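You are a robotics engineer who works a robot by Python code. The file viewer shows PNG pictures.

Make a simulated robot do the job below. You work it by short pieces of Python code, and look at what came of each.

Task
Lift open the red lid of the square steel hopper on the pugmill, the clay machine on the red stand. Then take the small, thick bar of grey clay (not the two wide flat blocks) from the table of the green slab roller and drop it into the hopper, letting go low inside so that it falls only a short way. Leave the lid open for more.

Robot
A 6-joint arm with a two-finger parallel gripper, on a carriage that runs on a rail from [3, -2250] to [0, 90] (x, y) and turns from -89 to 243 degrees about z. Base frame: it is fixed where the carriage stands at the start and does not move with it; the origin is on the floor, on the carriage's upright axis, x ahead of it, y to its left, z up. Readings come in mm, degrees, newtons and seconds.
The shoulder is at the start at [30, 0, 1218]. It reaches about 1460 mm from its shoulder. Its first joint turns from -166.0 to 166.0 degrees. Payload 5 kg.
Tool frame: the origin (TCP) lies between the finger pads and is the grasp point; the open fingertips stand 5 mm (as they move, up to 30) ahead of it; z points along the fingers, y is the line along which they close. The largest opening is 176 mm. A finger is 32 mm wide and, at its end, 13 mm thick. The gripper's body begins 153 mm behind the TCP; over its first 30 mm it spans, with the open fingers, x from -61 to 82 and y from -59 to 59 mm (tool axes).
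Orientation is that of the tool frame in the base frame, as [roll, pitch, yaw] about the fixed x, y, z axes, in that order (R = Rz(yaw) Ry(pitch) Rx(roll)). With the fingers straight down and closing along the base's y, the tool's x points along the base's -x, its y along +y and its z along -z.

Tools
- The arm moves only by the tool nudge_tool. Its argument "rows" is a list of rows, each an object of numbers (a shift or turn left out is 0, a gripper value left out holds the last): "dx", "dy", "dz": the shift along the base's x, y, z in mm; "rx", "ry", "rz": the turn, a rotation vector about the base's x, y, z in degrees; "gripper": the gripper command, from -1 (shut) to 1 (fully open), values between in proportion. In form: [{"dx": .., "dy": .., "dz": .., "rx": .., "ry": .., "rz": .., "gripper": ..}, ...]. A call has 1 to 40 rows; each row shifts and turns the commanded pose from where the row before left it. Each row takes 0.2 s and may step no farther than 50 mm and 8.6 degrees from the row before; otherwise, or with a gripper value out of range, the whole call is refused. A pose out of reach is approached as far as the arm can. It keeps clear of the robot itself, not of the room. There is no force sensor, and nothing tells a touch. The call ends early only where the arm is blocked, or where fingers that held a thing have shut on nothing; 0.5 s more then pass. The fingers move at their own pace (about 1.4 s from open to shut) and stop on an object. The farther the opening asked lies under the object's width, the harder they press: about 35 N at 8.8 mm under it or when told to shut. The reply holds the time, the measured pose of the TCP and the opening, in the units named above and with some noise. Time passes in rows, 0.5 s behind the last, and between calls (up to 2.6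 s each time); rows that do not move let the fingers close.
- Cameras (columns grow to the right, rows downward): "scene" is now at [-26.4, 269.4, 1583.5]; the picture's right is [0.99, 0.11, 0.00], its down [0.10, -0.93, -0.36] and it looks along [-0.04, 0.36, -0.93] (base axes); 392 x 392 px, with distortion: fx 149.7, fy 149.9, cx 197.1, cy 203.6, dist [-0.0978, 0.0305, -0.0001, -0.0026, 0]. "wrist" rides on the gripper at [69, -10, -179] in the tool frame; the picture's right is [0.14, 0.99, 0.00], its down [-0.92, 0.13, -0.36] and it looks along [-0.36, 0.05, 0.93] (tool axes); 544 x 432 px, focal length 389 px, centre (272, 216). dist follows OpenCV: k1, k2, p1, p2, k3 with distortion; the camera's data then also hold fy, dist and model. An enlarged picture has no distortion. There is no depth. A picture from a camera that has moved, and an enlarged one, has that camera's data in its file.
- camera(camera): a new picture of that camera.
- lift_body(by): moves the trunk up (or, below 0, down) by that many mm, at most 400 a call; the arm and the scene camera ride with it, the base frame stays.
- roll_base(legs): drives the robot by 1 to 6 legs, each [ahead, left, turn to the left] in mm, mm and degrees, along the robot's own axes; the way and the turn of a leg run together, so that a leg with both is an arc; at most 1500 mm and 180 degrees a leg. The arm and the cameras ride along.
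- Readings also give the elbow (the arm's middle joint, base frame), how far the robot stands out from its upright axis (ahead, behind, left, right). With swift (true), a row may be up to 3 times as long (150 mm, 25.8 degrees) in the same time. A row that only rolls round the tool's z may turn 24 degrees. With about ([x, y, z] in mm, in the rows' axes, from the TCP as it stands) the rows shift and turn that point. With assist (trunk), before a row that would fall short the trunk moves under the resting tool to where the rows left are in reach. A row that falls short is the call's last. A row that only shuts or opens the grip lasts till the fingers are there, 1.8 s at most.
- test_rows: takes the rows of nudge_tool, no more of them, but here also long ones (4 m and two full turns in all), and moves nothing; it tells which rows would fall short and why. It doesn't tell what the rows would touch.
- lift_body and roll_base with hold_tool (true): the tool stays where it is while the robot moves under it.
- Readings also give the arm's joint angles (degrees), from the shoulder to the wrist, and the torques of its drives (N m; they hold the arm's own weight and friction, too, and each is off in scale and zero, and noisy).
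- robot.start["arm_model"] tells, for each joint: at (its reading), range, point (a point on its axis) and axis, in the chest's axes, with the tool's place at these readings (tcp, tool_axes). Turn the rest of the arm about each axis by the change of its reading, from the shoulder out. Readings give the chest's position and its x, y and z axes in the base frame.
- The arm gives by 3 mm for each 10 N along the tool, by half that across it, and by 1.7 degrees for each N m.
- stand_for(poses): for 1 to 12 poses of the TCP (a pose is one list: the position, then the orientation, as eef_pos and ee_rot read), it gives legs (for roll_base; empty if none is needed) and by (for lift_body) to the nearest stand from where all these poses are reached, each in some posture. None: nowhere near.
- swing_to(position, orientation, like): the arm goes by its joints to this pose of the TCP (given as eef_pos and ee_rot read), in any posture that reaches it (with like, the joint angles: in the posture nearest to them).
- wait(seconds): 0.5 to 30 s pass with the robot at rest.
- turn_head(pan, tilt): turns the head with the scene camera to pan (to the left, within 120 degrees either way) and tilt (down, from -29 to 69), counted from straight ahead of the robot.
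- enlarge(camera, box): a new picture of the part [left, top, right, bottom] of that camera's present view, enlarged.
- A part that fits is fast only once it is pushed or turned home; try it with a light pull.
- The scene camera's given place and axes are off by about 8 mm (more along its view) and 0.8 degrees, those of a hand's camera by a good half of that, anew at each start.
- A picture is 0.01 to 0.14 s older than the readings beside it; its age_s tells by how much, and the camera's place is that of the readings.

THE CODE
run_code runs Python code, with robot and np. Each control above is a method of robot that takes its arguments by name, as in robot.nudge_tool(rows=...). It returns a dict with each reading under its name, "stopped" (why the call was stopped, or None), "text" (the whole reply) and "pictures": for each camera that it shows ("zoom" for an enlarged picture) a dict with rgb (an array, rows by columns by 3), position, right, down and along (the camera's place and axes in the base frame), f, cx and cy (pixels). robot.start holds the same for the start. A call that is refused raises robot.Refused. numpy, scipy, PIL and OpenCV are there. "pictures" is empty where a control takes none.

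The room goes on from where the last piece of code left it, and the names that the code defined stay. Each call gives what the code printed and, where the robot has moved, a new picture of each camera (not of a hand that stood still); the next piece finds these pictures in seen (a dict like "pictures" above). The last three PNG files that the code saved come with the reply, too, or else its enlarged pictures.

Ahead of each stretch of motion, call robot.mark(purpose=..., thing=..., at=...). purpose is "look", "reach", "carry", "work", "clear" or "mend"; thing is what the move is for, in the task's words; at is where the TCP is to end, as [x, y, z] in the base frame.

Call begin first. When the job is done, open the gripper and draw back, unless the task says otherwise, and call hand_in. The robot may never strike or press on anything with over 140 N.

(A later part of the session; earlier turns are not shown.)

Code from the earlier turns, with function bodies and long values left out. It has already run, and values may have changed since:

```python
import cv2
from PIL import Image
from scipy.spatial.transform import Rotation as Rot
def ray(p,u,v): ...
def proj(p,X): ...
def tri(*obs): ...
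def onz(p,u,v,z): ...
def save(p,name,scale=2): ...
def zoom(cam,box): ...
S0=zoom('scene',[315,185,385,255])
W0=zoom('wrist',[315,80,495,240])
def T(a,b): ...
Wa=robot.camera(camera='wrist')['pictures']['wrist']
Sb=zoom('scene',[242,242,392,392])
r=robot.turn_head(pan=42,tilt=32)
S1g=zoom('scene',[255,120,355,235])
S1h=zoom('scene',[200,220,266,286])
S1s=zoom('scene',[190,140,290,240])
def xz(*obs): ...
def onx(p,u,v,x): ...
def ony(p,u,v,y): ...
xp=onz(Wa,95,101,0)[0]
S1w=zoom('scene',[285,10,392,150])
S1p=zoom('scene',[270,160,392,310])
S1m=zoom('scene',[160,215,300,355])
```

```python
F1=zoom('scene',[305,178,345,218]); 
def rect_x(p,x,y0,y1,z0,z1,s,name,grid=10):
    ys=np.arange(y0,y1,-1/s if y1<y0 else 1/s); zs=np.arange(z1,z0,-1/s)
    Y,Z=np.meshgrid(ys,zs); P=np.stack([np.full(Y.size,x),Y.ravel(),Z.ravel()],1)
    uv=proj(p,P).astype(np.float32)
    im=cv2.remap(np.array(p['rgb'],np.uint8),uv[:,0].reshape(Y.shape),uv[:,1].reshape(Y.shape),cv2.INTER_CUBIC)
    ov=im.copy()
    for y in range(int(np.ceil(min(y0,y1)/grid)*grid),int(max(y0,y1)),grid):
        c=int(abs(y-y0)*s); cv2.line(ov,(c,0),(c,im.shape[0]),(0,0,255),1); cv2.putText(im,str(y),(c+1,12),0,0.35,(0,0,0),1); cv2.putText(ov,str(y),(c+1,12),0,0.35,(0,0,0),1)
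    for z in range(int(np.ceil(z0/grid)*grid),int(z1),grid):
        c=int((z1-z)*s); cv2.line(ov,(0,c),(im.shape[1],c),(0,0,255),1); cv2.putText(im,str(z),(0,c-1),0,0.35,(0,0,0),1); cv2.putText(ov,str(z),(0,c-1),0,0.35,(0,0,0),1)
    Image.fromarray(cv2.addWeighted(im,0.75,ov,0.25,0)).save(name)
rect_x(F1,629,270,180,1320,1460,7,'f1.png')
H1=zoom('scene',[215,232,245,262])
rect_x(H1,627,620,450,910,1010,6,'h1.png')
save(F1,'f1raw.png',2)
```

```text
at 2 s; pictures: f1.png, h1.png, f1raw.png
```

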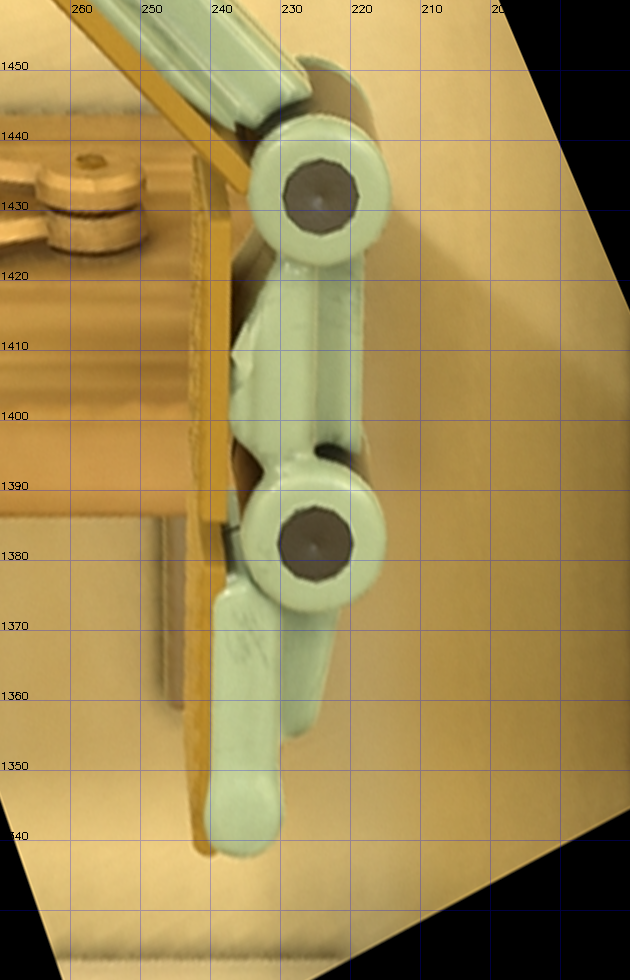

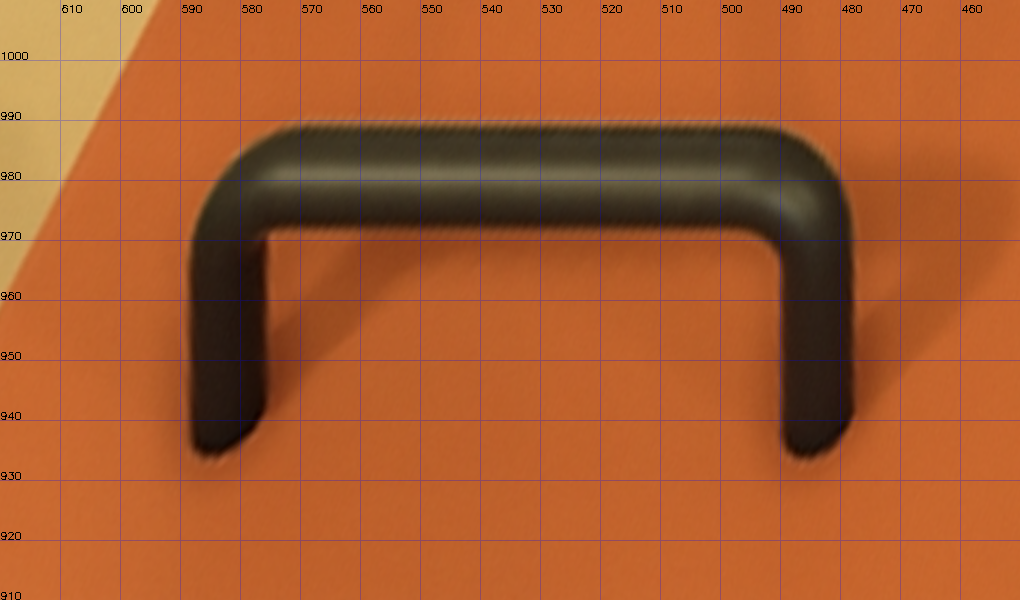

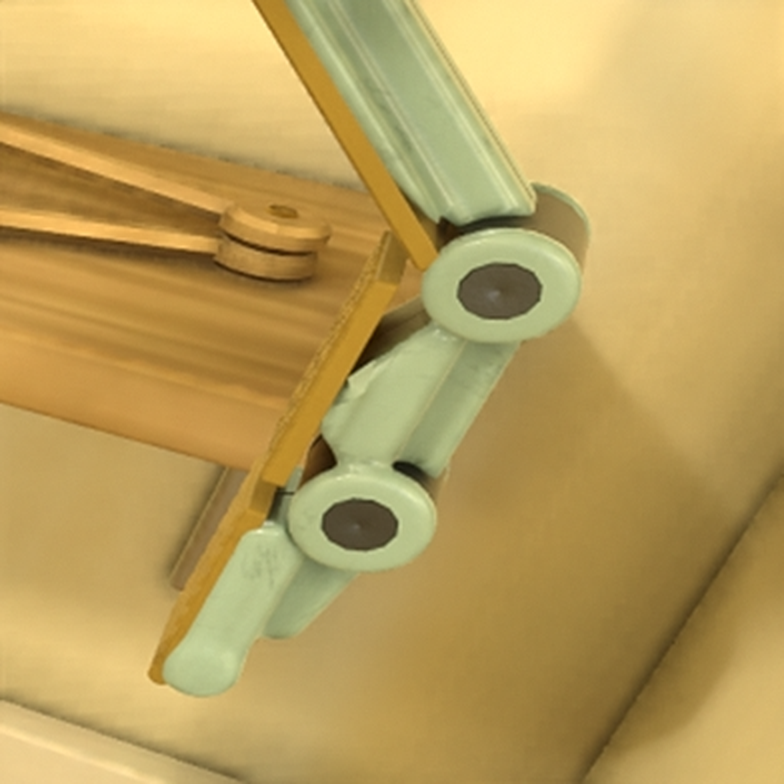

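```python
from scipy.optimize import least_squares
AM=robot.start['arm_model']; JI=[0,1,3,4,5,6]
def state(): 
    return robot.camera(camera='wrist')
def fk(q,chest=(-0.2,-1.2,1218.3),head=-0.1,full=False):
    Tm=np.eye(4);Tm[:3,:3]=Rot.from_euler('z',head,degrees=True).as_matrix();Tm[:3,3]=chest;pts=[]
    for k,i in enumerate(JI):
        ax=np.array(AM['axis'][i]);ax=ax/np.linalg.norm(ax);p=np.array(AM['point'][i])
        pts.append(Tm[:3,:3]@p+Tm[:3,3])
        R=Rot.from_rotvec(ax*np.radians(q[k]-AM['at'][i])).as_matrix()
        M=np.eye(4);M[:3,:3]=R;M[:3,3]=p-R@p;Tm=Tm@M
    P=Tm[:3,:3]@np.array(AM['tcp'])+Tm[:3,3];R=Tm[:3,:3]@np.array(AM['tool_axes']).T
    return (P,R,pts) if full else (P,R)
def ik(P,R,q0,**kw):
    def f(q):
        p,r=fk(q,**kw);return np.r_[p-P,300*Rot.from_matrix(r@R.T).as_rotvec()]
    s=least_squares(f,q0);return s.x,np.linalg.norm(s.fun)
def Rof(r): return Rot.from_euler('xyz',r['ee_rot'],degrees=True).as_matrix()
def hookpose(tip,phi,y,side):
    f=np.radians(phi);a=np.array([np.cos(f),0,-np.sin(f)]);c=np.array([np.sin(f),0,np.cos(f)])
    x=np.array([0,side,0.]);R=np.stack([x,np.cross(a,x),a],1)
    return np.array([tip[0],y,tip[1]])-88*c-5*a,R
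def rows_of(poses,P0,R0):
    rows=[]
    for ps in poses:
        P,R=ps[0],ps[1]
        d=P-P0;w=Rot.from_matrix(R@R0.T).as_rotvec(degrees=True)
        row=dict(dx=d[0],dy=d[1],dz=d[2],rx=w[0],ry=w[1],rz=w[2])
        if len(ps)>2: row['gripper']=ps[2]
        rows.append({k:float(v) for k,v in row.items()});P0,R0=P,R
    return rows
def steps(rows): return max(np.linalg.norm([r['dx'],r['dy'],r['dz']]) for r in rows),max(np.linalg.norm([r['rx'],r['ry'],r['rz']]) for r in rows)
def ease(n,k=3):
    v=np.ones(n)
    for i in range(k): v[i]=v[n-1-i]=(i+1)/(k+1)
    return np.cumsum(v)/v.sum()
def bez(ctrl,t):
    c=[np.array(x,float) for x in ctrl]
    while len(c)>1: c=[(1-t)*a+t*b for a,b in zip(c,c[1:])]
    return c[0]
def slerp(R0,R1,t): return Rot.from_rotvec(t*Rot.from_matrix(R1@R0.T).as_rotvec()).as_matrix()@R0
P0=np.array(r['eef_pos']);R0=Rof(r);q0=np.array(r['joint angles'])[JI]
print(fk(q0)[0])
np.set_printoptions(suppress=True,precision=1,linewidth=160)
for side in (1,-1):
    P1,R1=hookpose((570,958),18,535,side)
    q=q0;print('side',side,P1)
    poses=[(bez([P0,[520,500,1100],P1],t),slerp(R0,R1,t)) for t in ease(18)]
    for i,(P,R) in enumerate(poses):
        q,e=ik(P,R,q)
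        if i%3==2: print(P,q,round(e,1),fk(q,full=True)[2][2],fk(q,full=True)[2][4])
    ex=[]
    for tip,phi in [((640,947),18),((652,1012),38),((693,1056),53),((742,1083),62),((801,1090),70),((858,1078),78)]:
        P,R=hookpose(tip,phi,535,side);q,e=ik(P,R,q);print(P,q,round(e,1),fk(q,full=True)[2][2],fk(q,full=True)[2][4]);ex.append((P,R))
    print(robot.test_rows(rows=rows_of(poses+ex,P0,R0))['text'])
print(proj(Wa,[P0+R0@np.array(v) for v in [(16,88,5),(-16,88,5),(16,-88,5),(-16,-88,5)]])*2)
```

```text
[ 646.60961379  328.01963674 1345.92440119]
side 1 [538.1 535.  875.9]
[ 621.3  363.8 1296.9] [-31.2  16.1 104.9   1.7  51.2  37.8] 0.0 [ 220.8  113.7 1830.1] [ 586.3  333.7 1626.7]
[ 582.8  420.5 1200.3] [-38.4  15.8 123.2  -6.8  17.6  67.8] 0.0 [ 202.6  135.2 1831.1] [ 471.2  347.6 1505.5]
[ 555.7  466.6 1105.4] [ -48.5   24.1  136.2 -138.    21.9  223.8] 0.0 [ 233.3  228.1 1792.7] [ 366.7  378.7 1365.1]
[ 540.1  502.  1012.3] [ -59.5   40.5  139.7 -136.6   53.3  254.2] 0.0 [ 261.9  391.7 1682.8] [ 283.9  429.1 1212.2]
[535.9 526.7 920.9] [ -67.9   57.8  132.1 -121.2   71.   273.5] 0.0 [ 246.4  529.7 1526.7] [ 232.8  496.6 1055.5]
[538.1 535.  875.9] [ -70.4   65.2  125.  -112.4   75.7  279.9] 0.0 [ 234.6  571.9 1449.7] [221.3 535.  978.7]
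[608.1 535.  864.9] [ -64.1   66.1  121.2 -117.9   75.3  276.8] 0.0 [ 298.2  549.  1440. ] [291.3 535.  967.7]
[593.9 535.  945.7] [ -60.7   48.7  124.9 -114.6   49.1  262.6] 0.0 [ 283.7  450.  1613.1] [ 331.5  535.  1150.7]
[ 619.7  535.  1007. ] [-54.1  39.3 118.9 -93.6  29.2 231.9] 0.0 [ 291.9  359.5 1692.8] [ 419.3  535.  1273. ]
[ 662.   535.  1046.1] [-48.5  36.8 110.5 -58.6  24.3 191. ] 0.0 [ 311.8  316.6 1711.7] [ 505.6  535.  1340.1]
[ 716.6  535.  1064.6] [-43.2  38.4 100.  -28.1  29.7 156.2] 0.0 [ 350.1  298.6 1699.4] [ 602.7  535.  1377.5]
[ 770.9  535.  1064.6] [-38.7  42.8  88.1 -11.6  40.3 136.9] 0.0 [ 400.7  294.8 1664.2] [ 701.6  535.  1390.3]
would fall short: row 8, 9, 10, 11, 12, 13, 14, 15, 16, 17, 18, 19, 20, 21, 22, 23 (row 8: the arm can't take that pose from this posture; short by 30.0 mm and 6.0 degrees; another posture of the arm reaches the last pose; with assist the robot looks for a place from which the rows are in reach)
side -1 [538.1 535.  875.9]
[ 621.3  363.8 1296.9] [-35.5  18.7 100.8  -9.   58.9  32.2] 0.0 [ 234.4  143.9 1819.2] [ 586.3  393.8 1626.7]
[ 582.8  420.5 1200.3] [-48.4  22.8 111.2 -32.6  47.2  47.6] 0.0 [ 225.   217.5 1799.7] [ 471.2  493.4 1505.5]
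[ 555.7  466.6 1105.4] [-58.9  31.3 118.7 -62.   44.8  70.2] 0.0 [ 224.6  320.1 1750.1] [ 366.7  554.5 1365.1]
[ 540.1  502.  1012.3] [-66.3  43.3 123.5 -87.9  52.4  89.4] 0.0 [ 223.   436.5 1659.9] [ 283.9  574.8 1212.2]
[535.9 526.7 920.9] [ -70.1   57.7  125.3 -105.6   66.9   98.8] 0.0 [ 225.7  537.1 1527.7] [ 232.8  556.7 1055.6]
[538.1 535.  875.9] [ -70.4   65.2  125.  -112.4   75.7   99.9] 0.0 [ 234.6  571.9 1449.7] [221.4 535.  978.8]
[608.1 535.  864.9] [ -64.1   66.1  121.2 -117.9   75.3   96.8] 0.0 [ 298.3  548.9 1440.1] [291.4 535.  967.8]
[593.9 535.  945.7] [ -60.7   48.7  124.9 -114.6   49.1   82.6] 0.0 [ 283.7  449.9 1613.2] [ 331.5  535.  1150.8]
[ 619.7  535.  1007. ] [-54.1  39.3 118.9 -93.6  29.2  51.9] 0.0 [ 291.9  359.5 1692.8] [ 419.3  535.  1273. ]
[ 662.   535.  1046.1] [-48.5  36.8 110.5 -58.6  24.3  11. ] 0.0 [ 311.9  316.5 1711.7] [ 505.6  535.  1340.1]
[ 716.6  535.  1064.6] [-43.2  38.4 100.  -28.1  29.7 -23.8] 0.0 [ 350.1  298.5 1699.4] [ 602.7  535.  1377.5]
[ 770.9  535.  1064.6] [-38.7  42.8  88.1 -11.6  40.3 -43.1] 0.0 [ 400.7  294.7 1664.2] [ 701.7  535.  1390.3]
would fall short: row 6, 7, 8, 9, 10, 11, 12, 13, 14, 15, 16, 17, 18, 19, 20, 21, 22 (row 6: the arm would meet the robot's body; short by 30.0 mm and 6.0 degrees; another posture of the arm reaches the last pose; with assist the robot looks for a place from which the rows are in reach)
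[[909.1 407.9]
 [872.1 521.3]
 [193.4 311.7]
 [196.3 435.8]]
at 2 s; pictures: scene, wrist
```

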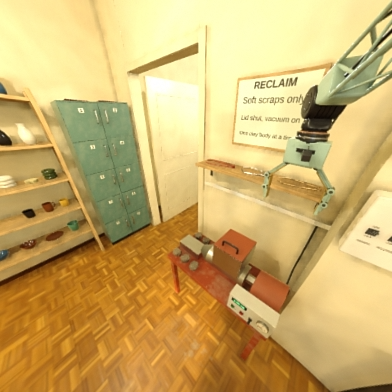

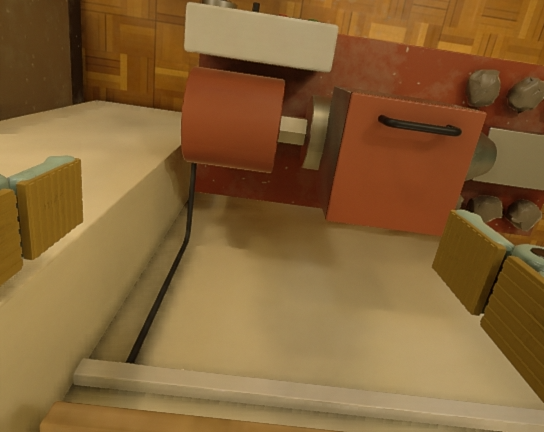

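```python
WfL=zoom('wrist',[0,140,150,270]);WfR=zoom('wrist',[400,200,544,330])
save(WfL,'wfl.png');save(WfR,'wfr.png')
r0=dict(r)
robot.mark(purpose='reach',thing='handle of the red lid',at=[608,535,865])
r=robot.roll_base(legs=[[0,0,33]])
print(r['text'])
P0=np.array(r['eef_pos']);R0=Rof(r)
P1,R1=hookpose((575,958),18,535,-1)
poses=[(bez([P0,[430,550,980],P1],t),slerp(R0,R1,t)) for t in ease(18)]
ex=[hookpose(tip,phi,535,-1) for tip,phi in [((640,947),18),((652,1012),38),((693,1056),53),((742,1083),62),((801,1090),70),((858,1078),78)]]
print(steps(rows_of(poses,P0,R0)))
print(robot.test_rows(rows=rows_of(poses+ex,P0,R0))['text'])
```

```text
time_s: 3.8
eef_pos: [352.2, 635.6, 1345.1]
ee_rot: [-179.7, 0.2, -146.2]
gripper_width: 176.0
joint angles: [-28.3, 18.4, 0.0, 94.5, -0.2, 67.1, 28.3]
joint torques: [0.2, -30.98, 0.81, -29.48, -0.15, 0.24, 0.22]
elbow: [142.0, 235.8, 1821.4]
trunk travel left (down, up): [-185.0, 165.0]
robot x, y, heading: [3.8, -2.1, 33.8]
stands out: [710.0, 1491.0, 451.0, 2136.0]
chest position: [-0.2, -1.2, 1218.3]
chest axes: [[0.8303, 0.5574, 0.0], [-0.5574, 0.8303, 0.0], [0.0, 0.0, 1.0]]
head pan, tilt: [42.0, 32.1]
(np.float64(46.516519047450025), np.float64(5.908873166111607))
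every row is in reach
at 4 s; pictures: scene, wrist, wfl.png, wfr.png
```

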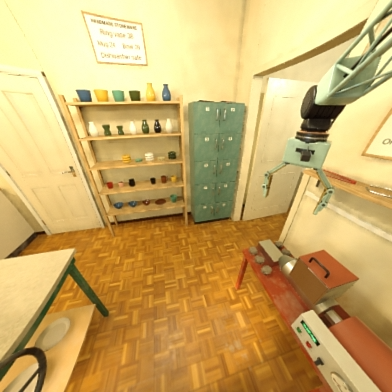

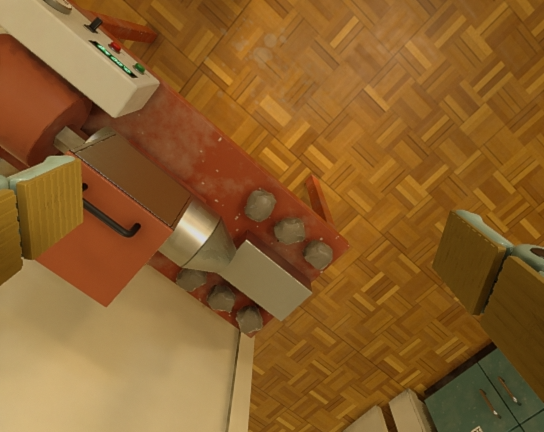

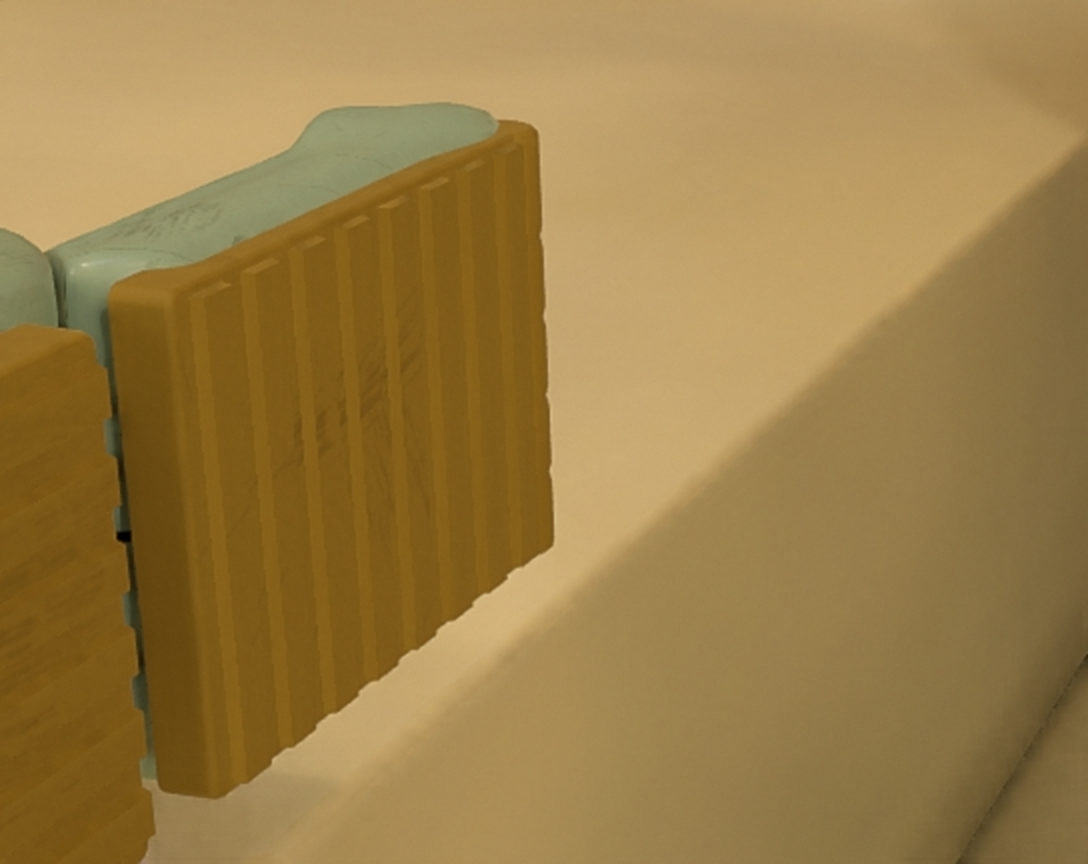

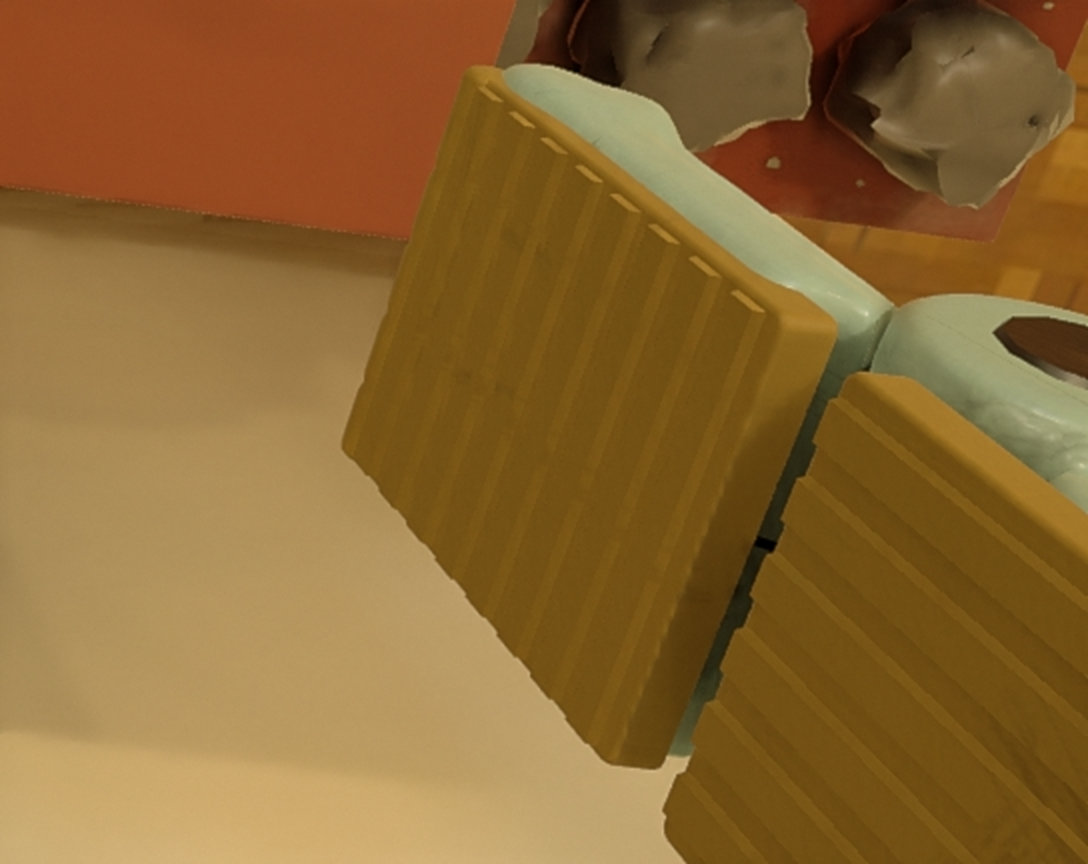

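```python
r2=dict(r)
W2=zoom('wrist',[10,140,220,315]);save(W2,'w2.png')
S2=zoom('scene',[285,235,365,315]);save(S2,'s2.png')
P1,R1=hookpose((575,954),18,535,-1)
poses=[(bez([P0,[420,550,950],P1],t),slerp(R0,R1,t)) for t in ease(20)]
print(steps(rows_of(poses,P0,R0)))
r=robot.nudge_tool(rows=rows_of(poses,P0,R0))
print(r['text'],P1)
r3=dict(r)
W3=robot.camera(camera='wrist')['pictures']['wrist'];save(W3,'w3.png')
```

```text
(np.float64(43.94459757912769), np.float64(5.213711617157305))
time_s: 8.2
eef_pos: [541.9, 533.6, 870.9]
ee_rot: [-108.0, 0.0, -90.0]
gripper_width: 176.0
joint angles: [-34.9, 65.7, 0.0, 126.4, -114.2, 76.6, 101.6]
joint torques: [-0.37, -42.21, 0.61, 2.17, 0.45, 3.47, 0.25]
elbow: [244.5, 587.0, 1445.4]
joints allow a turn about the tool's z of: [70.0, -270.0]
trunk travel left (down, up): [-185.0, 165.0]
robot x, y, heading: [3.9, -2.1, 33.8]
stands out: [786.0, 1492.0, 436.0, 2135.0]
chest position: [-0.1, -1.2, 1218.4]
chest axes: [[0.83, 0.5578, 0.0001], [-0.5578, 0.83, 0.0], [0.0, 0.0, 1.0]]
head pan, tilt: [42.0, 32.1] [543.1 535.  871.9]
at 8 s; pictures: scene, wrist, w2.png, s2.png, w3.png
```

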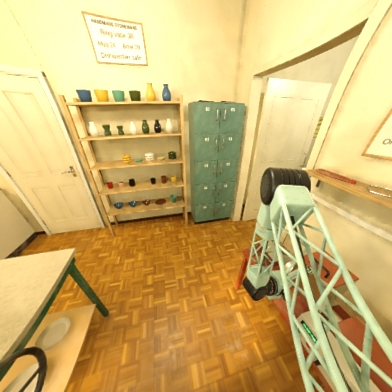

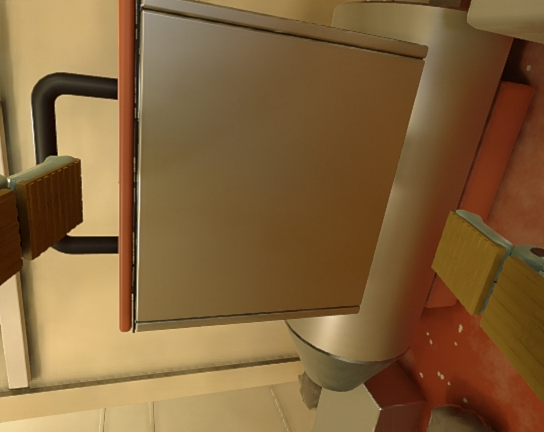

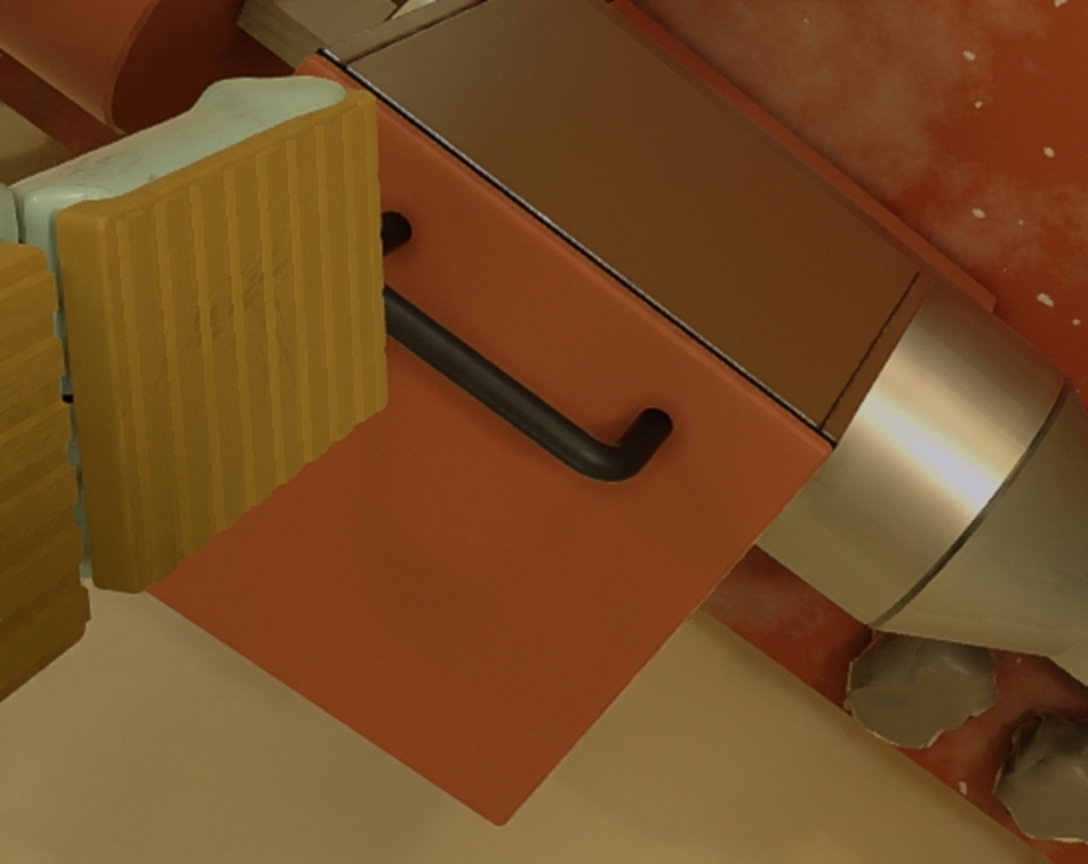

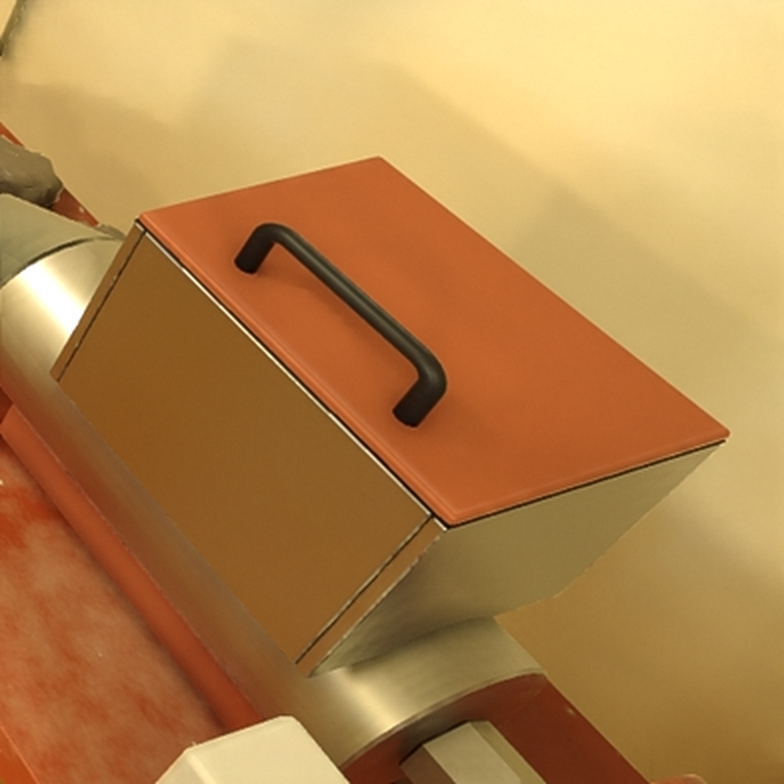

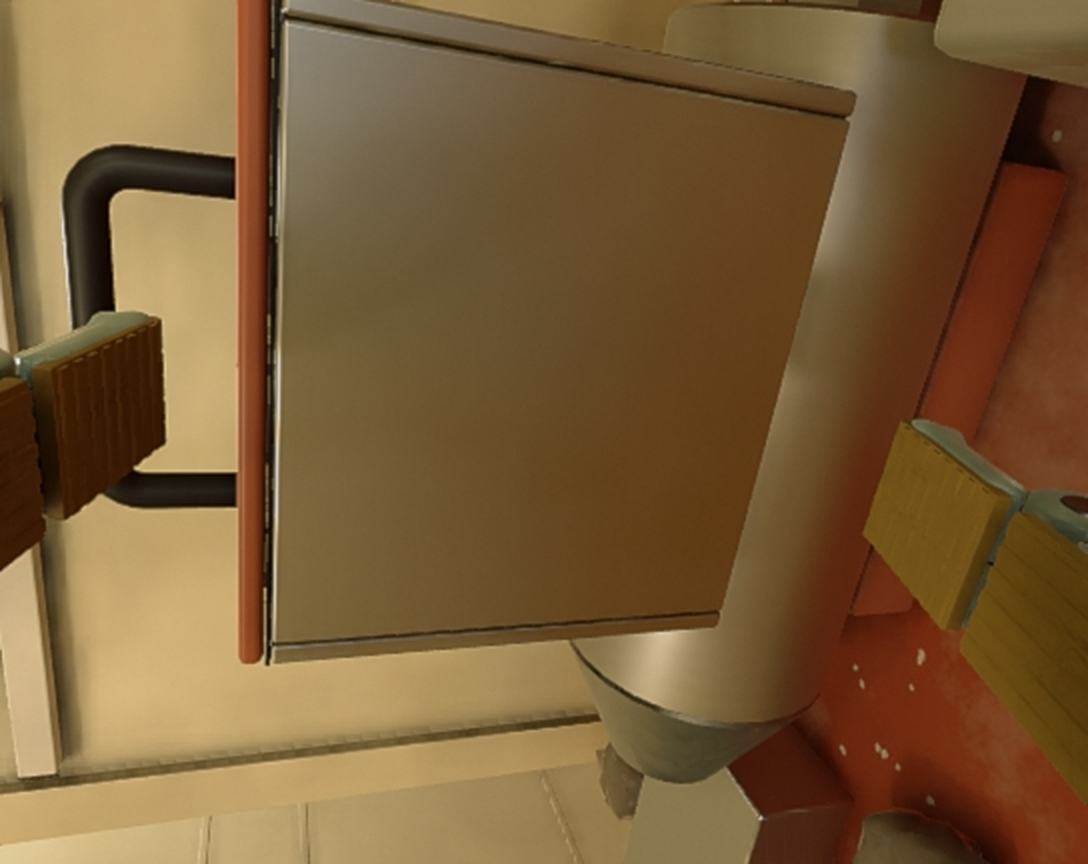

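```python
V=dict(S0=(S0,'s'),W0=(W0,'w'),S1h=(S1h,'s'),W2=(W2,'w'),S2=(S2,'s'),W3=(W3,'w'))
OB=dict(
A=dict(S0=(243,540),W0=(260,70),S1h=(483,477),W2=(308,58),S2=(453,517)),
B=dict(S0=(143,136),W0=(984,177),S1h=(160,274),W2=(830,450),S2=(141,214),W3=(240,662)),
C=dict(S0=(723,589),W0=(120,757),S1h=(652,259),S2=(730,433)),
D=dict(S0=(570,175),S1h=(349,99),W2=(500,825),S2=(380,157)),
E=dict(S0=(288,437),W0=(415,207),S1h=(424,388),W2=(396,228),S2=(406,417)),
F=dict(S0=(231,231),W0=(783,258),S1h=(261,288),W2=(656,425),S2=(246,265)),
G=dict(W0=(163,33),S1h=(432,686),S2=(311,676),W3=(856,94)),
H=dict(W2=(930,282),S1h=(141,480),S2=(51,373),W3=(717,626)))
BAR=dict(W3=(89,260),W0=(640,255),W2=(490,385),S0=(347,305),S1h=(350,280),S2=(350,291))
def corr(p,e):
    M=np.stack([p['right'],p['down'],p['along']],1);M2=M@Rot.from_rotvec(e[3:6],degrees=True).as_matrix()
    q=dict(p);q.update(position=np.array(p['position'])+M@e[:3],right=M2[:,0],down=M2[:,1],along=M2[:,2]);return q
names=list(OB)
X0=np.concatenate([tri(*[(V[k][0],u/2,v/2) for k,(u,v) in OB[n].items()])[0] for n in names])
Pa=np.array(r0['eef_pos']);Ra=Rof(r0)
def dres(p,u,v,X):
    o,d=ray(p,u,v);return np.cross(d,X-o)
def res(x,show=False):
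    E={'w':x[:6],'s':x[6:12]};bar=x[12:14];fw,fy,fz,fo=x[14:18];X=x[18:].reshape(-1,3)
    out=[x[:3]/4,x[3:6]/0.45,x[6:9]/7,x[9:12]/0.8,[(fw-15.5)/1,fy/2,(fz-5)/1,(fo-88)/0.7]]
    C={k:corr(p,E[c]) for k,(p,c) in V.items()}
    for n,Xi in zip(names,X):
        for k,(u,v) in OB[n].items():
            out.append(dres(C[k],u/2,v/2,Xi)/(0.6 if k=='W3' else 1.3))
            if show: print(n,k,np.linalg.norm(dres(C[k],u/2,v/2,Xi)).round(1),end='; ')
    for k,(u,v) in BAR.items():
        o,d=ray(C[k],u/2,v/2);nn=np.array([d[2],-d[0]]);nn/=np.linalg.norm(nn);out.append([nn@(bar-o[[0,2]])])
    for p,uv,sx,sy in [(WfL,(538,128),1,-1),(WfL,(553,545),-1,-1),(WfR,(467,69),1,1),(WfR,(342,447),-1,1)]:
        out.append(dres(corr(p,E['w']),uv[0]/2,uv[1]/2,Pa+Ra@np.array([sx*fw,sy*fo+fy,fz]))/0.4)
        if show: print('f',(out[-1]*.4).round(1))
    for uv,sy in [((657,960),-1),((160,795),1)]:
        out.append(dres(corr(S1g,E['s']),uv[0]/3,uv[1]/3,Pa+Ra@np.array([fw,sy*fo+fy,fz]))/1.2)
        if show: print('fs',(out[-1]*1.2).round(1))
    return np.concatenate(out)
sol=least_squares(res,np.r_[np.zeros(12),627,982,15.5,0,5,88,X0]);x=sol.x
res(x,True)
np.set_printoptions(precision=2)
print('w',x[:6],'s',x[6:12],'bar',x[12:14],'finger',x[14:18],sol.cost)
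for n,Xi in zip(names,x[18:].reshape(-1,3)): print(n,Xi)
EW,ES=x[:6].copy(),x[6:12].copy()
W3c=corr(W3,EW)
print('lid top/bottom, rim',[onx(W3c,u/2,200,x[18]) for u in (238,265,279)],'legs',onx(W3c,100,87,x[12]),onx(W3c,100,245,x[12]))
print('tip',np.array(r3['eef_pos'])+Rof(r3)@np.array([0,-88,5]))
```

```text
A S0 1.2; A W0 1.1; A S1h 1.1; A W2 0.5; A S2 1.2; B S0 0.6; B W0 0.9; B S1h 0.4; B W2 1.6; B S2 1.8; B W3 0.6; C S0 1.4; C W0 0.4; C S1h 1.6; C S2 0.1; D S0 1.2; D S1h 0.7; D W2 0.1; D S2 0.6; E S0 0.4; E W0 1.0; E S1h 0.2; E W2 0.6; E S2 0.5; F S0 0.7; F W0 0.9; F S1h 0.8; F W2 0.9; F S2 0.2; G W0 1.2; G S1h 1.5; G S2 1.7; G W3 0.4; H W2 1.1; H S1h 1.0; H S2 0.3; H W3 0.1; f [-0.  -0.2  0.1]
f [ 0.1 -0.   0.1]
f [-0.   0.2  0.1]
f [0.  0.2 0.1]
fs [ 0.  -0.2  0.1]
fs [-0.4  0.7 -0.4]
w [ 4.15 -3.44  4.38 -0.32 -0.25 -0.15] s [-1.18  1.25 -8.54  0.4  -0.42 -0.14] bar [629.   979.47] finger [15.78 -1.5   4.05 88.3 ] 15.859339801592558
A [599.82 441.7  937.86]
B [599.32 637.34 938.41]
C [797.47 441.65 936.5 ]
D [798.76 638.73 935.83]
E [628.65 490.24 938.66]
F [628.05 590.22 939.71]
G [600.71 441.22 760.85]
H [600.05 638.59 760.51]
lid top/bottom, rim [array([599.8, 546.5, 938.8]), array([599.8, 546.3, 931.6]), array([599.8, 546.3, 927.9])] legs [629.  489.6 949.6] [629.  589.4 951.7]
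tip [573.85 533.6  953.05]
at 8 s; pictures: none, as the robot has not moved
```

```python
np.set_printoptions(precision=1)
def hook2(tip,phi,y=540):
    f=np.radians(phi);a=np.array([np.cos(f),0,-np.sin(f)]);c=np.array([np.sin(f),0,np.cos(f)])
    x=np.array([0,-1,0.]);R=np.stack([x,np.cross(a,x),a],1)
    return np.array([tip[0],y,tip[1]])-89.8*c-4*a,R
HG=np.array([798.,933.])
def lidpt(p,th,hg=None):
    hg=HG if hg is None else hg
    t=np.radians(th);d=np.array(p)-hg
    return hg+np.array([d[0]*np.cos(t)+d[1]*np.sin(t),-d[0]*np.sin(t)+d[1]*np.cos(t)])
def ac(phi):
    f=np.radians(phi);return np.array([np.cos(f),-np.sin(f)]),np.array([np.sin(f),np.cos(f)])
def tip_for(th,phi,d=24):
    a,c=ac(phi);return lidpt((629,979.5),th)+d*a-(13+d*8/30+5.5)*c
from scipy.interpolate import PchipInterpolator as PC
phi_of=PC([0,20,40,60,80,100,110],[18,36,51,62,71,80,83])
for th in range(0,111,10):
    ph=float(phi_of(th));a,c=ac(ph);tip=tip_for(th,ph);e=lidpt((599.5,938.7),th)-tip
    n=lidpt((0,1),th,np.zeros(2));sh=np.array([833,1295])-tip
    print(th,round(ph,1),'tip',tip,'low tip',tip-176.6*c,'tip over lid',round(-e@n,1),'edge along/under pad',round(-e@a,1),round(-e@c,1),'shelf along/perp',round(-sh@a),round(sh@c))
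P0=np.array(r['eef_pos']);R0=Rof(r)
poses=[hook2(t,18,y) for t,y in [((583,951.5),536),((597,947.5),538.5),((612,945),540),((625,944.5),540),((636,944.5),540),((643,944.5),540)]]
r=robot.nudge_tool(rows=rows_of(poses,P0,R0));print(r['text'],poses[-1][0])
W4=zoom('wrist',[0,20,330,300]);save(W4,'w4.png')
```

```text
0 18.0 tip [644.1 948.4] low tip [589.6 780.4] tip over lid 9.7 edge along/under pad 39.4 23.0 shelf along/perp -73 388
10 27.4 tip [649.5 975. ] low tip [568.2 818.2] tip over lid 9.9 edge along/under pad 40.0 22.9 shelf along/perp -16 369
20 36.0 tip [ 659.9 1000.2] low tip [556.1 857.4] tip over lid 10.2 edge along/under pad 41.1 22.5 shelf along/perp 33 340
30 44.0 tip [ 674.9 1023.2] low tip [552.3 896.1] tip over lid 10.8 edge along/under pad 42.8 21.8 shelf along/perp 75 305
40 51.0 tip [ 694.2 1042.9] low tip [556.9 931.8] tip over lid 11.8 edge along/under pad 45.2 20.8 shelf along/perp 109 267
50 56.8 tip [ 717.3 1058.6] low tip [569.4 962.1] tip over lid 13.2 edge along/under pad 48.4 19.1 shelf along/perp 135 226
60 62.0 tip [ 743.1 1069.7] low tip [587.1 986.8] tip over lid 15.1 edge along/under pad 52.1 16.9 shelf along/perp 157 185
70 66.6 tip [ 770.6 1075.8] low tip [ 608.5 1005.7] tip over lid 17.4 edge along/under pad 55.9 14.1 shelf along/perp 176 144
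80 71.0 tip [ 798.7 1076.7] low tip [ 631.7 1019.2] tip over lid 20.0 edge along/under pad 59.5 10.8 shelf along/perp 195 103
90 75.7 tip [ 826.3 1072.6] low tip [ 655.1 1029.1] tip over lid 22.6 edge along/under pad 62.6 7.4 shelf along/perp 214 61
100 80.0 tip [ 852.8 1063.4] low tip [ 678.9 1032.7] tip over lid 25.6 edge along/under pad 65.7 3.3 shelf along/perp 232 21
110 83.0 tip [ 877.7 1049. ] low tip [ 702.4 1027.5] tip over lid 29.5 edge along/under pad 68.8 -1.9 shelf along/perp 250 -14
time_s: 9.9
eef_pos: [611.8, 539.7, 860.8]
ee_rot: [-108.1, 0.1, -90.2]
gripper_width: 176.0
joint angles: [-28.8, 66.4, 0.0, 121.8, -119.2, 75.8, 97.6]
joint torques: [-0.79, -44.0, 0.68, -1.37, 0.41, 3.42, 0.39]
elbow: [304.8, 565.4, 1437.0]
joints allow a turn about the tool's z of: [70.0, -270.0]
trunk travel left (down, up): [-185.0, 165.0]
robot x, y, heading: [3.9, -2.0, 33.8]
stands out: [848.0, 1492.0, 414.0, 2135.0]
chest position: [-0.1, -1.2, 1218.3]
chest axes: [[0.83, 0.5578, 0.0], [-0.5578, 0.83, 0.0], [0.0, 0.0, 1.0]]
head pan, tilt: [42.0, 32.1] [611.4 540.  860.3]
at 10 s; pictures: scene, wrist, w4.png
```

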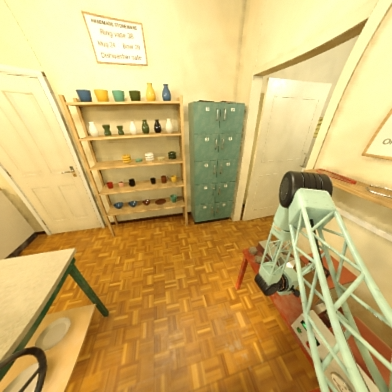

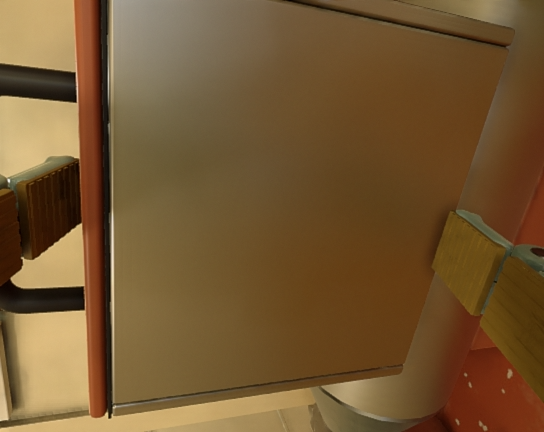

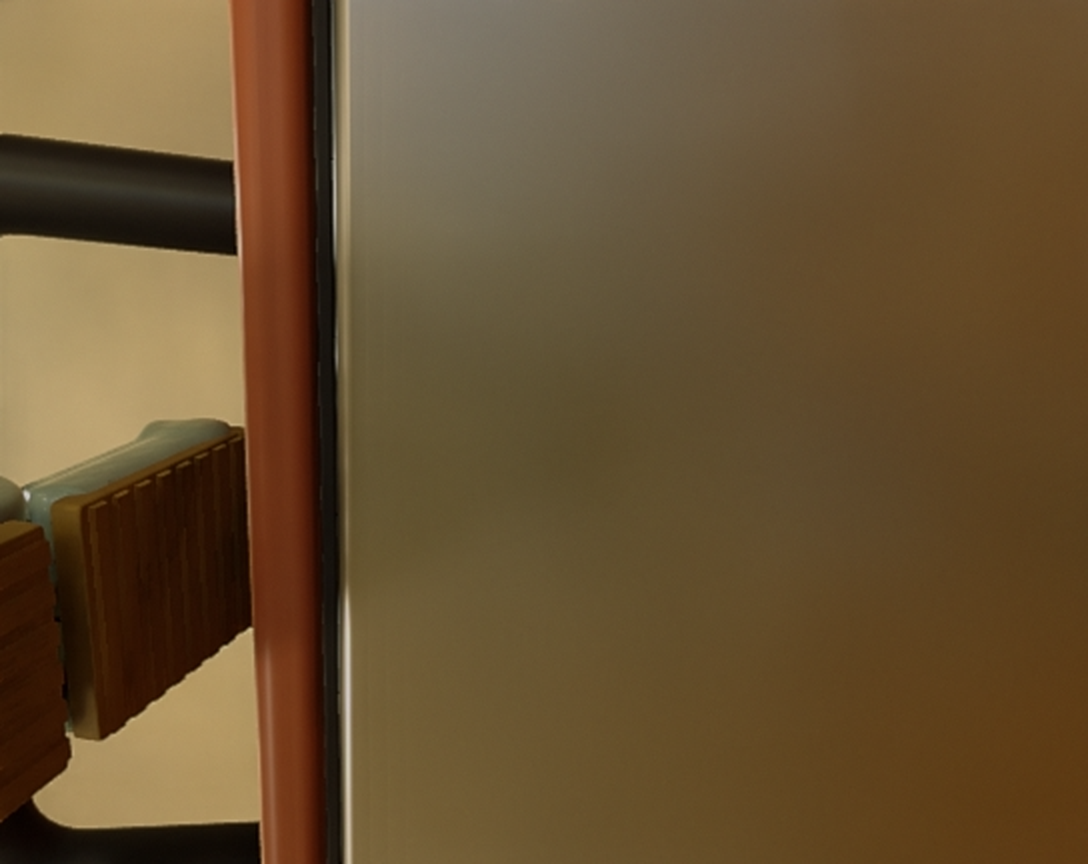

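```python
robot.mark(purpose='work',thing='red lid of the hopper',at=[float(v) for v in hook2(tip_for(97,82),82)[0].round()])
P0=np.array(r['eef_pos']);R0=Rof(r)
ths=[0,1.5,4,7.5,11.5,16,20,23,25]
poses=[hook2(tip_for(t,float(phi_of(t)),24+min(t,10)*0.3),float(phi_of(t))) for t in ths]
r=robot.nudge_tool(rows=rows_of(poses,P0,R0));print(r['text'],poses[-1][0],phi_of(25))
W5=robot.camera(camera='wrist')['pictures']['wrist']
def overlay(p,th,name,hg=None,E=None,scale=2):
    pc=corr(p,EW if E is None else E);im=cv2.resize(np.array(p['rgb'],np.uint8),None,fx=scale,fy=scale,interpolation=cv2.INTER_CUBIC)
    def L(a,b,col):
        P=np.linspace(a,b,30);ok=(P-pc['position'])@pc['along']>20
        for u,v in proj(pc,P[ok])*scale if ok.any() else []: cv2.circle(im,(int(round(u)),int(round(v))),1,col,-1)
    def Q(x,z,y): q=lidpt((x,z),th,hg);return np.array([q[0],y,q[1]])
    for z in (938.7,931.6):
        L(Q(599.5,z,441),Q(599.5,z,638.5),(0,255,0))
    for y in (441,638.5): L(Q(599.5,931.6,y),Q(798,931.6,y),(0,255,0));L(np.array([600,y,928.5]),np.array([798,y,928.5]),(0,255,255))
    L(Q(798,931.6,441),Q(798,931.6,638.5),(0,255,0))
    L(np.array([600,441,928.5]),np.array([600,638.5,928.5]),(0,255,255))
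    for y in (490,590): L(Q(629,938.7,y),Q(629,979.5,y),(255,255,0))
    L(Q(629,979.5,490),Q(629,979.5,590),(255,255,0))
    Image.fromarray(im).save(name)
overlay(W5,25,'w5.png')
```

```text
time_s: 12.2
eef_pos: [606.9, 542.1, 943.3]
ee_rot: [-129.6, -0.1, -89.9]
gripper_width: 172.9
joint angles: [-24.3, 48.3, 0.0, 124.7, -116.5, 47.0, 81.7]
joint torques: [1.74, -44.27, 0.89, -14.71, -1.16, 5.66, 0.17]
elbow: [297.7, 454.6, 1617.2]
joints allow a turn about the tool's z of: [90.0, -250.0]
trunk travel left (down, up): [-185.0, 165.0]
robot x, y, heading: [3.9, -2.0, 33.8]
stands out: [838.0, 1493.0, 415.0, 2135.0]
chest position: [-0.3, -1.0, 1218.3]
chest axes: [[0.8299, 0.5579, 0.0001], [-0.5579, 0.8299, -0.0002], [-0.0001, 0.0001, 1.0]]
head pan, tilt: [42.0, 32.1] [607.8 540.  943.4] 40.04993444055945
at 12 s; pictures: scene, wrist, w5.png
```

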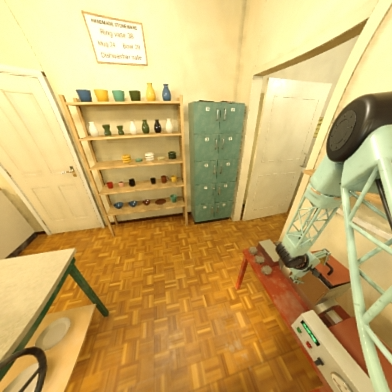

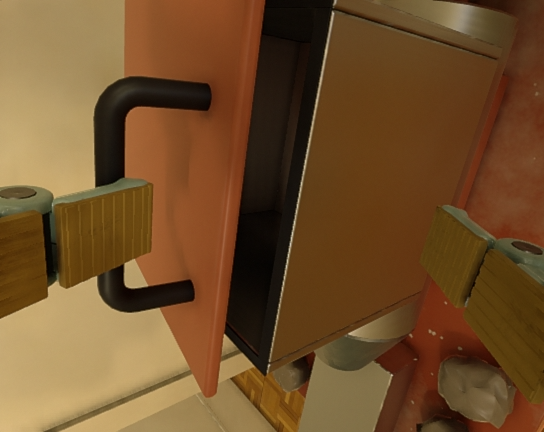

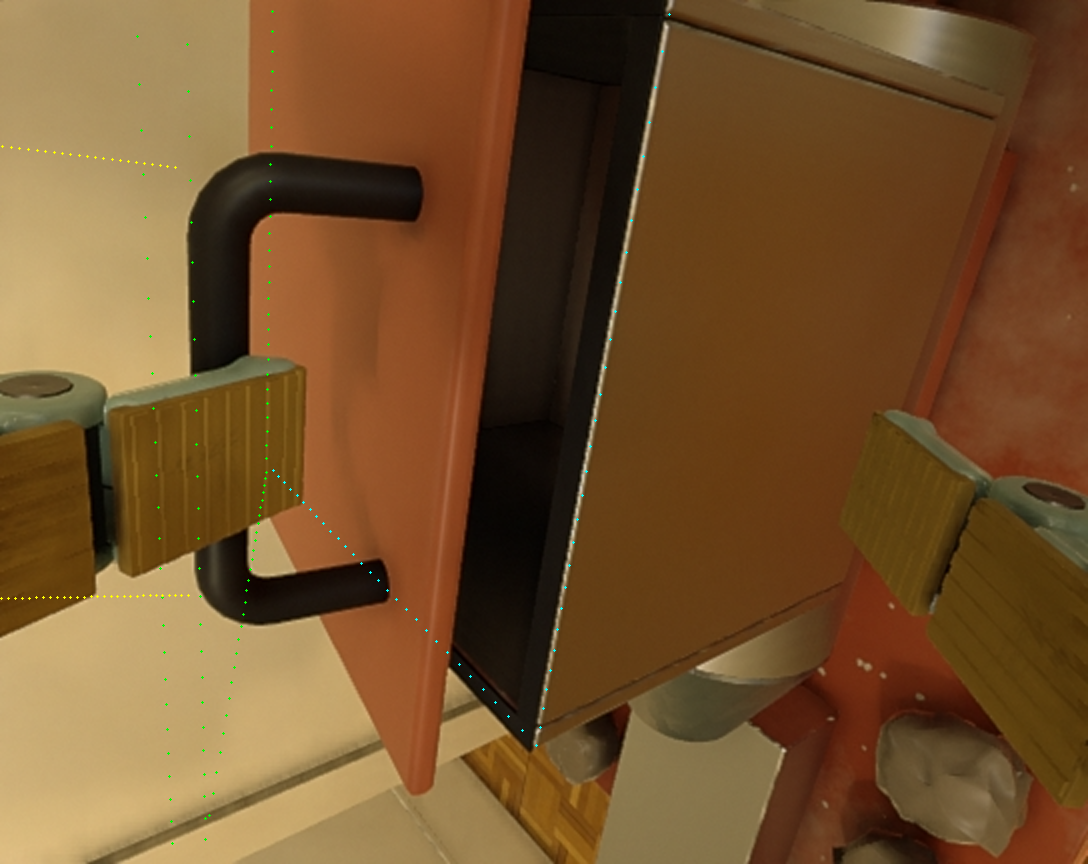

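```python
r5=dict(r)
S5=zoom('scene',[275,228,355,308]);save(S5,'s5.png',3)
W5c=corr(W5,EW)
for n,(u,v,y) in dict(footm=(412,193,490),footp=(380,580,590),corner=(412,790,638),cornerb=(432,790,638),bar=(219,300,520),tip1=(305,368,542-15.8),tip2=(303,503,542+15.8),pad1=(122,412,542-15.8),pad2=(133,576,542+15.8),mid1=(84,425,542-15.8),mid2=(96,595,542+15.8),mid3=(0,636,542+15.8),low1=(874,413,542-15.8),low2=(839,526,542+15.8),lowp=(966,483,542-15.8)).items():
    print(n,ony(W5c,u/2,v/2,y))
W5b=robot.camera(camera='wrist');print(W5b['text']);overlay(W5b['pictures']['wrist'],9,'w5.png')
```

```text
footm [632.5 490.  964.8]
footp [632.2 590.  965.4]
corner [604.4 638.  967.5]
cornerb [601.6 638.  963. ]
bar [658.7 520.  997.7]
tip1 [625.8 526.2 991.1]
tip2 [624.9 557.8 991. ]
pad1 [ 612.   526.2 1029. ]
pad2 [ 610.9  557.8 1029. ]
mid1 [ 608.2  526.2 1035.3]
mid2 [ 607.6  557.8 1035.7]
mid3 [ 602.5  557.8 1050.1]
low1 [560.  526.2 872.2]
low2 [559.4 557.8 872.9]
lowp [527.5 526.2 894.8]
taken
at 12 s; pictures: s5.png, w5.png
```

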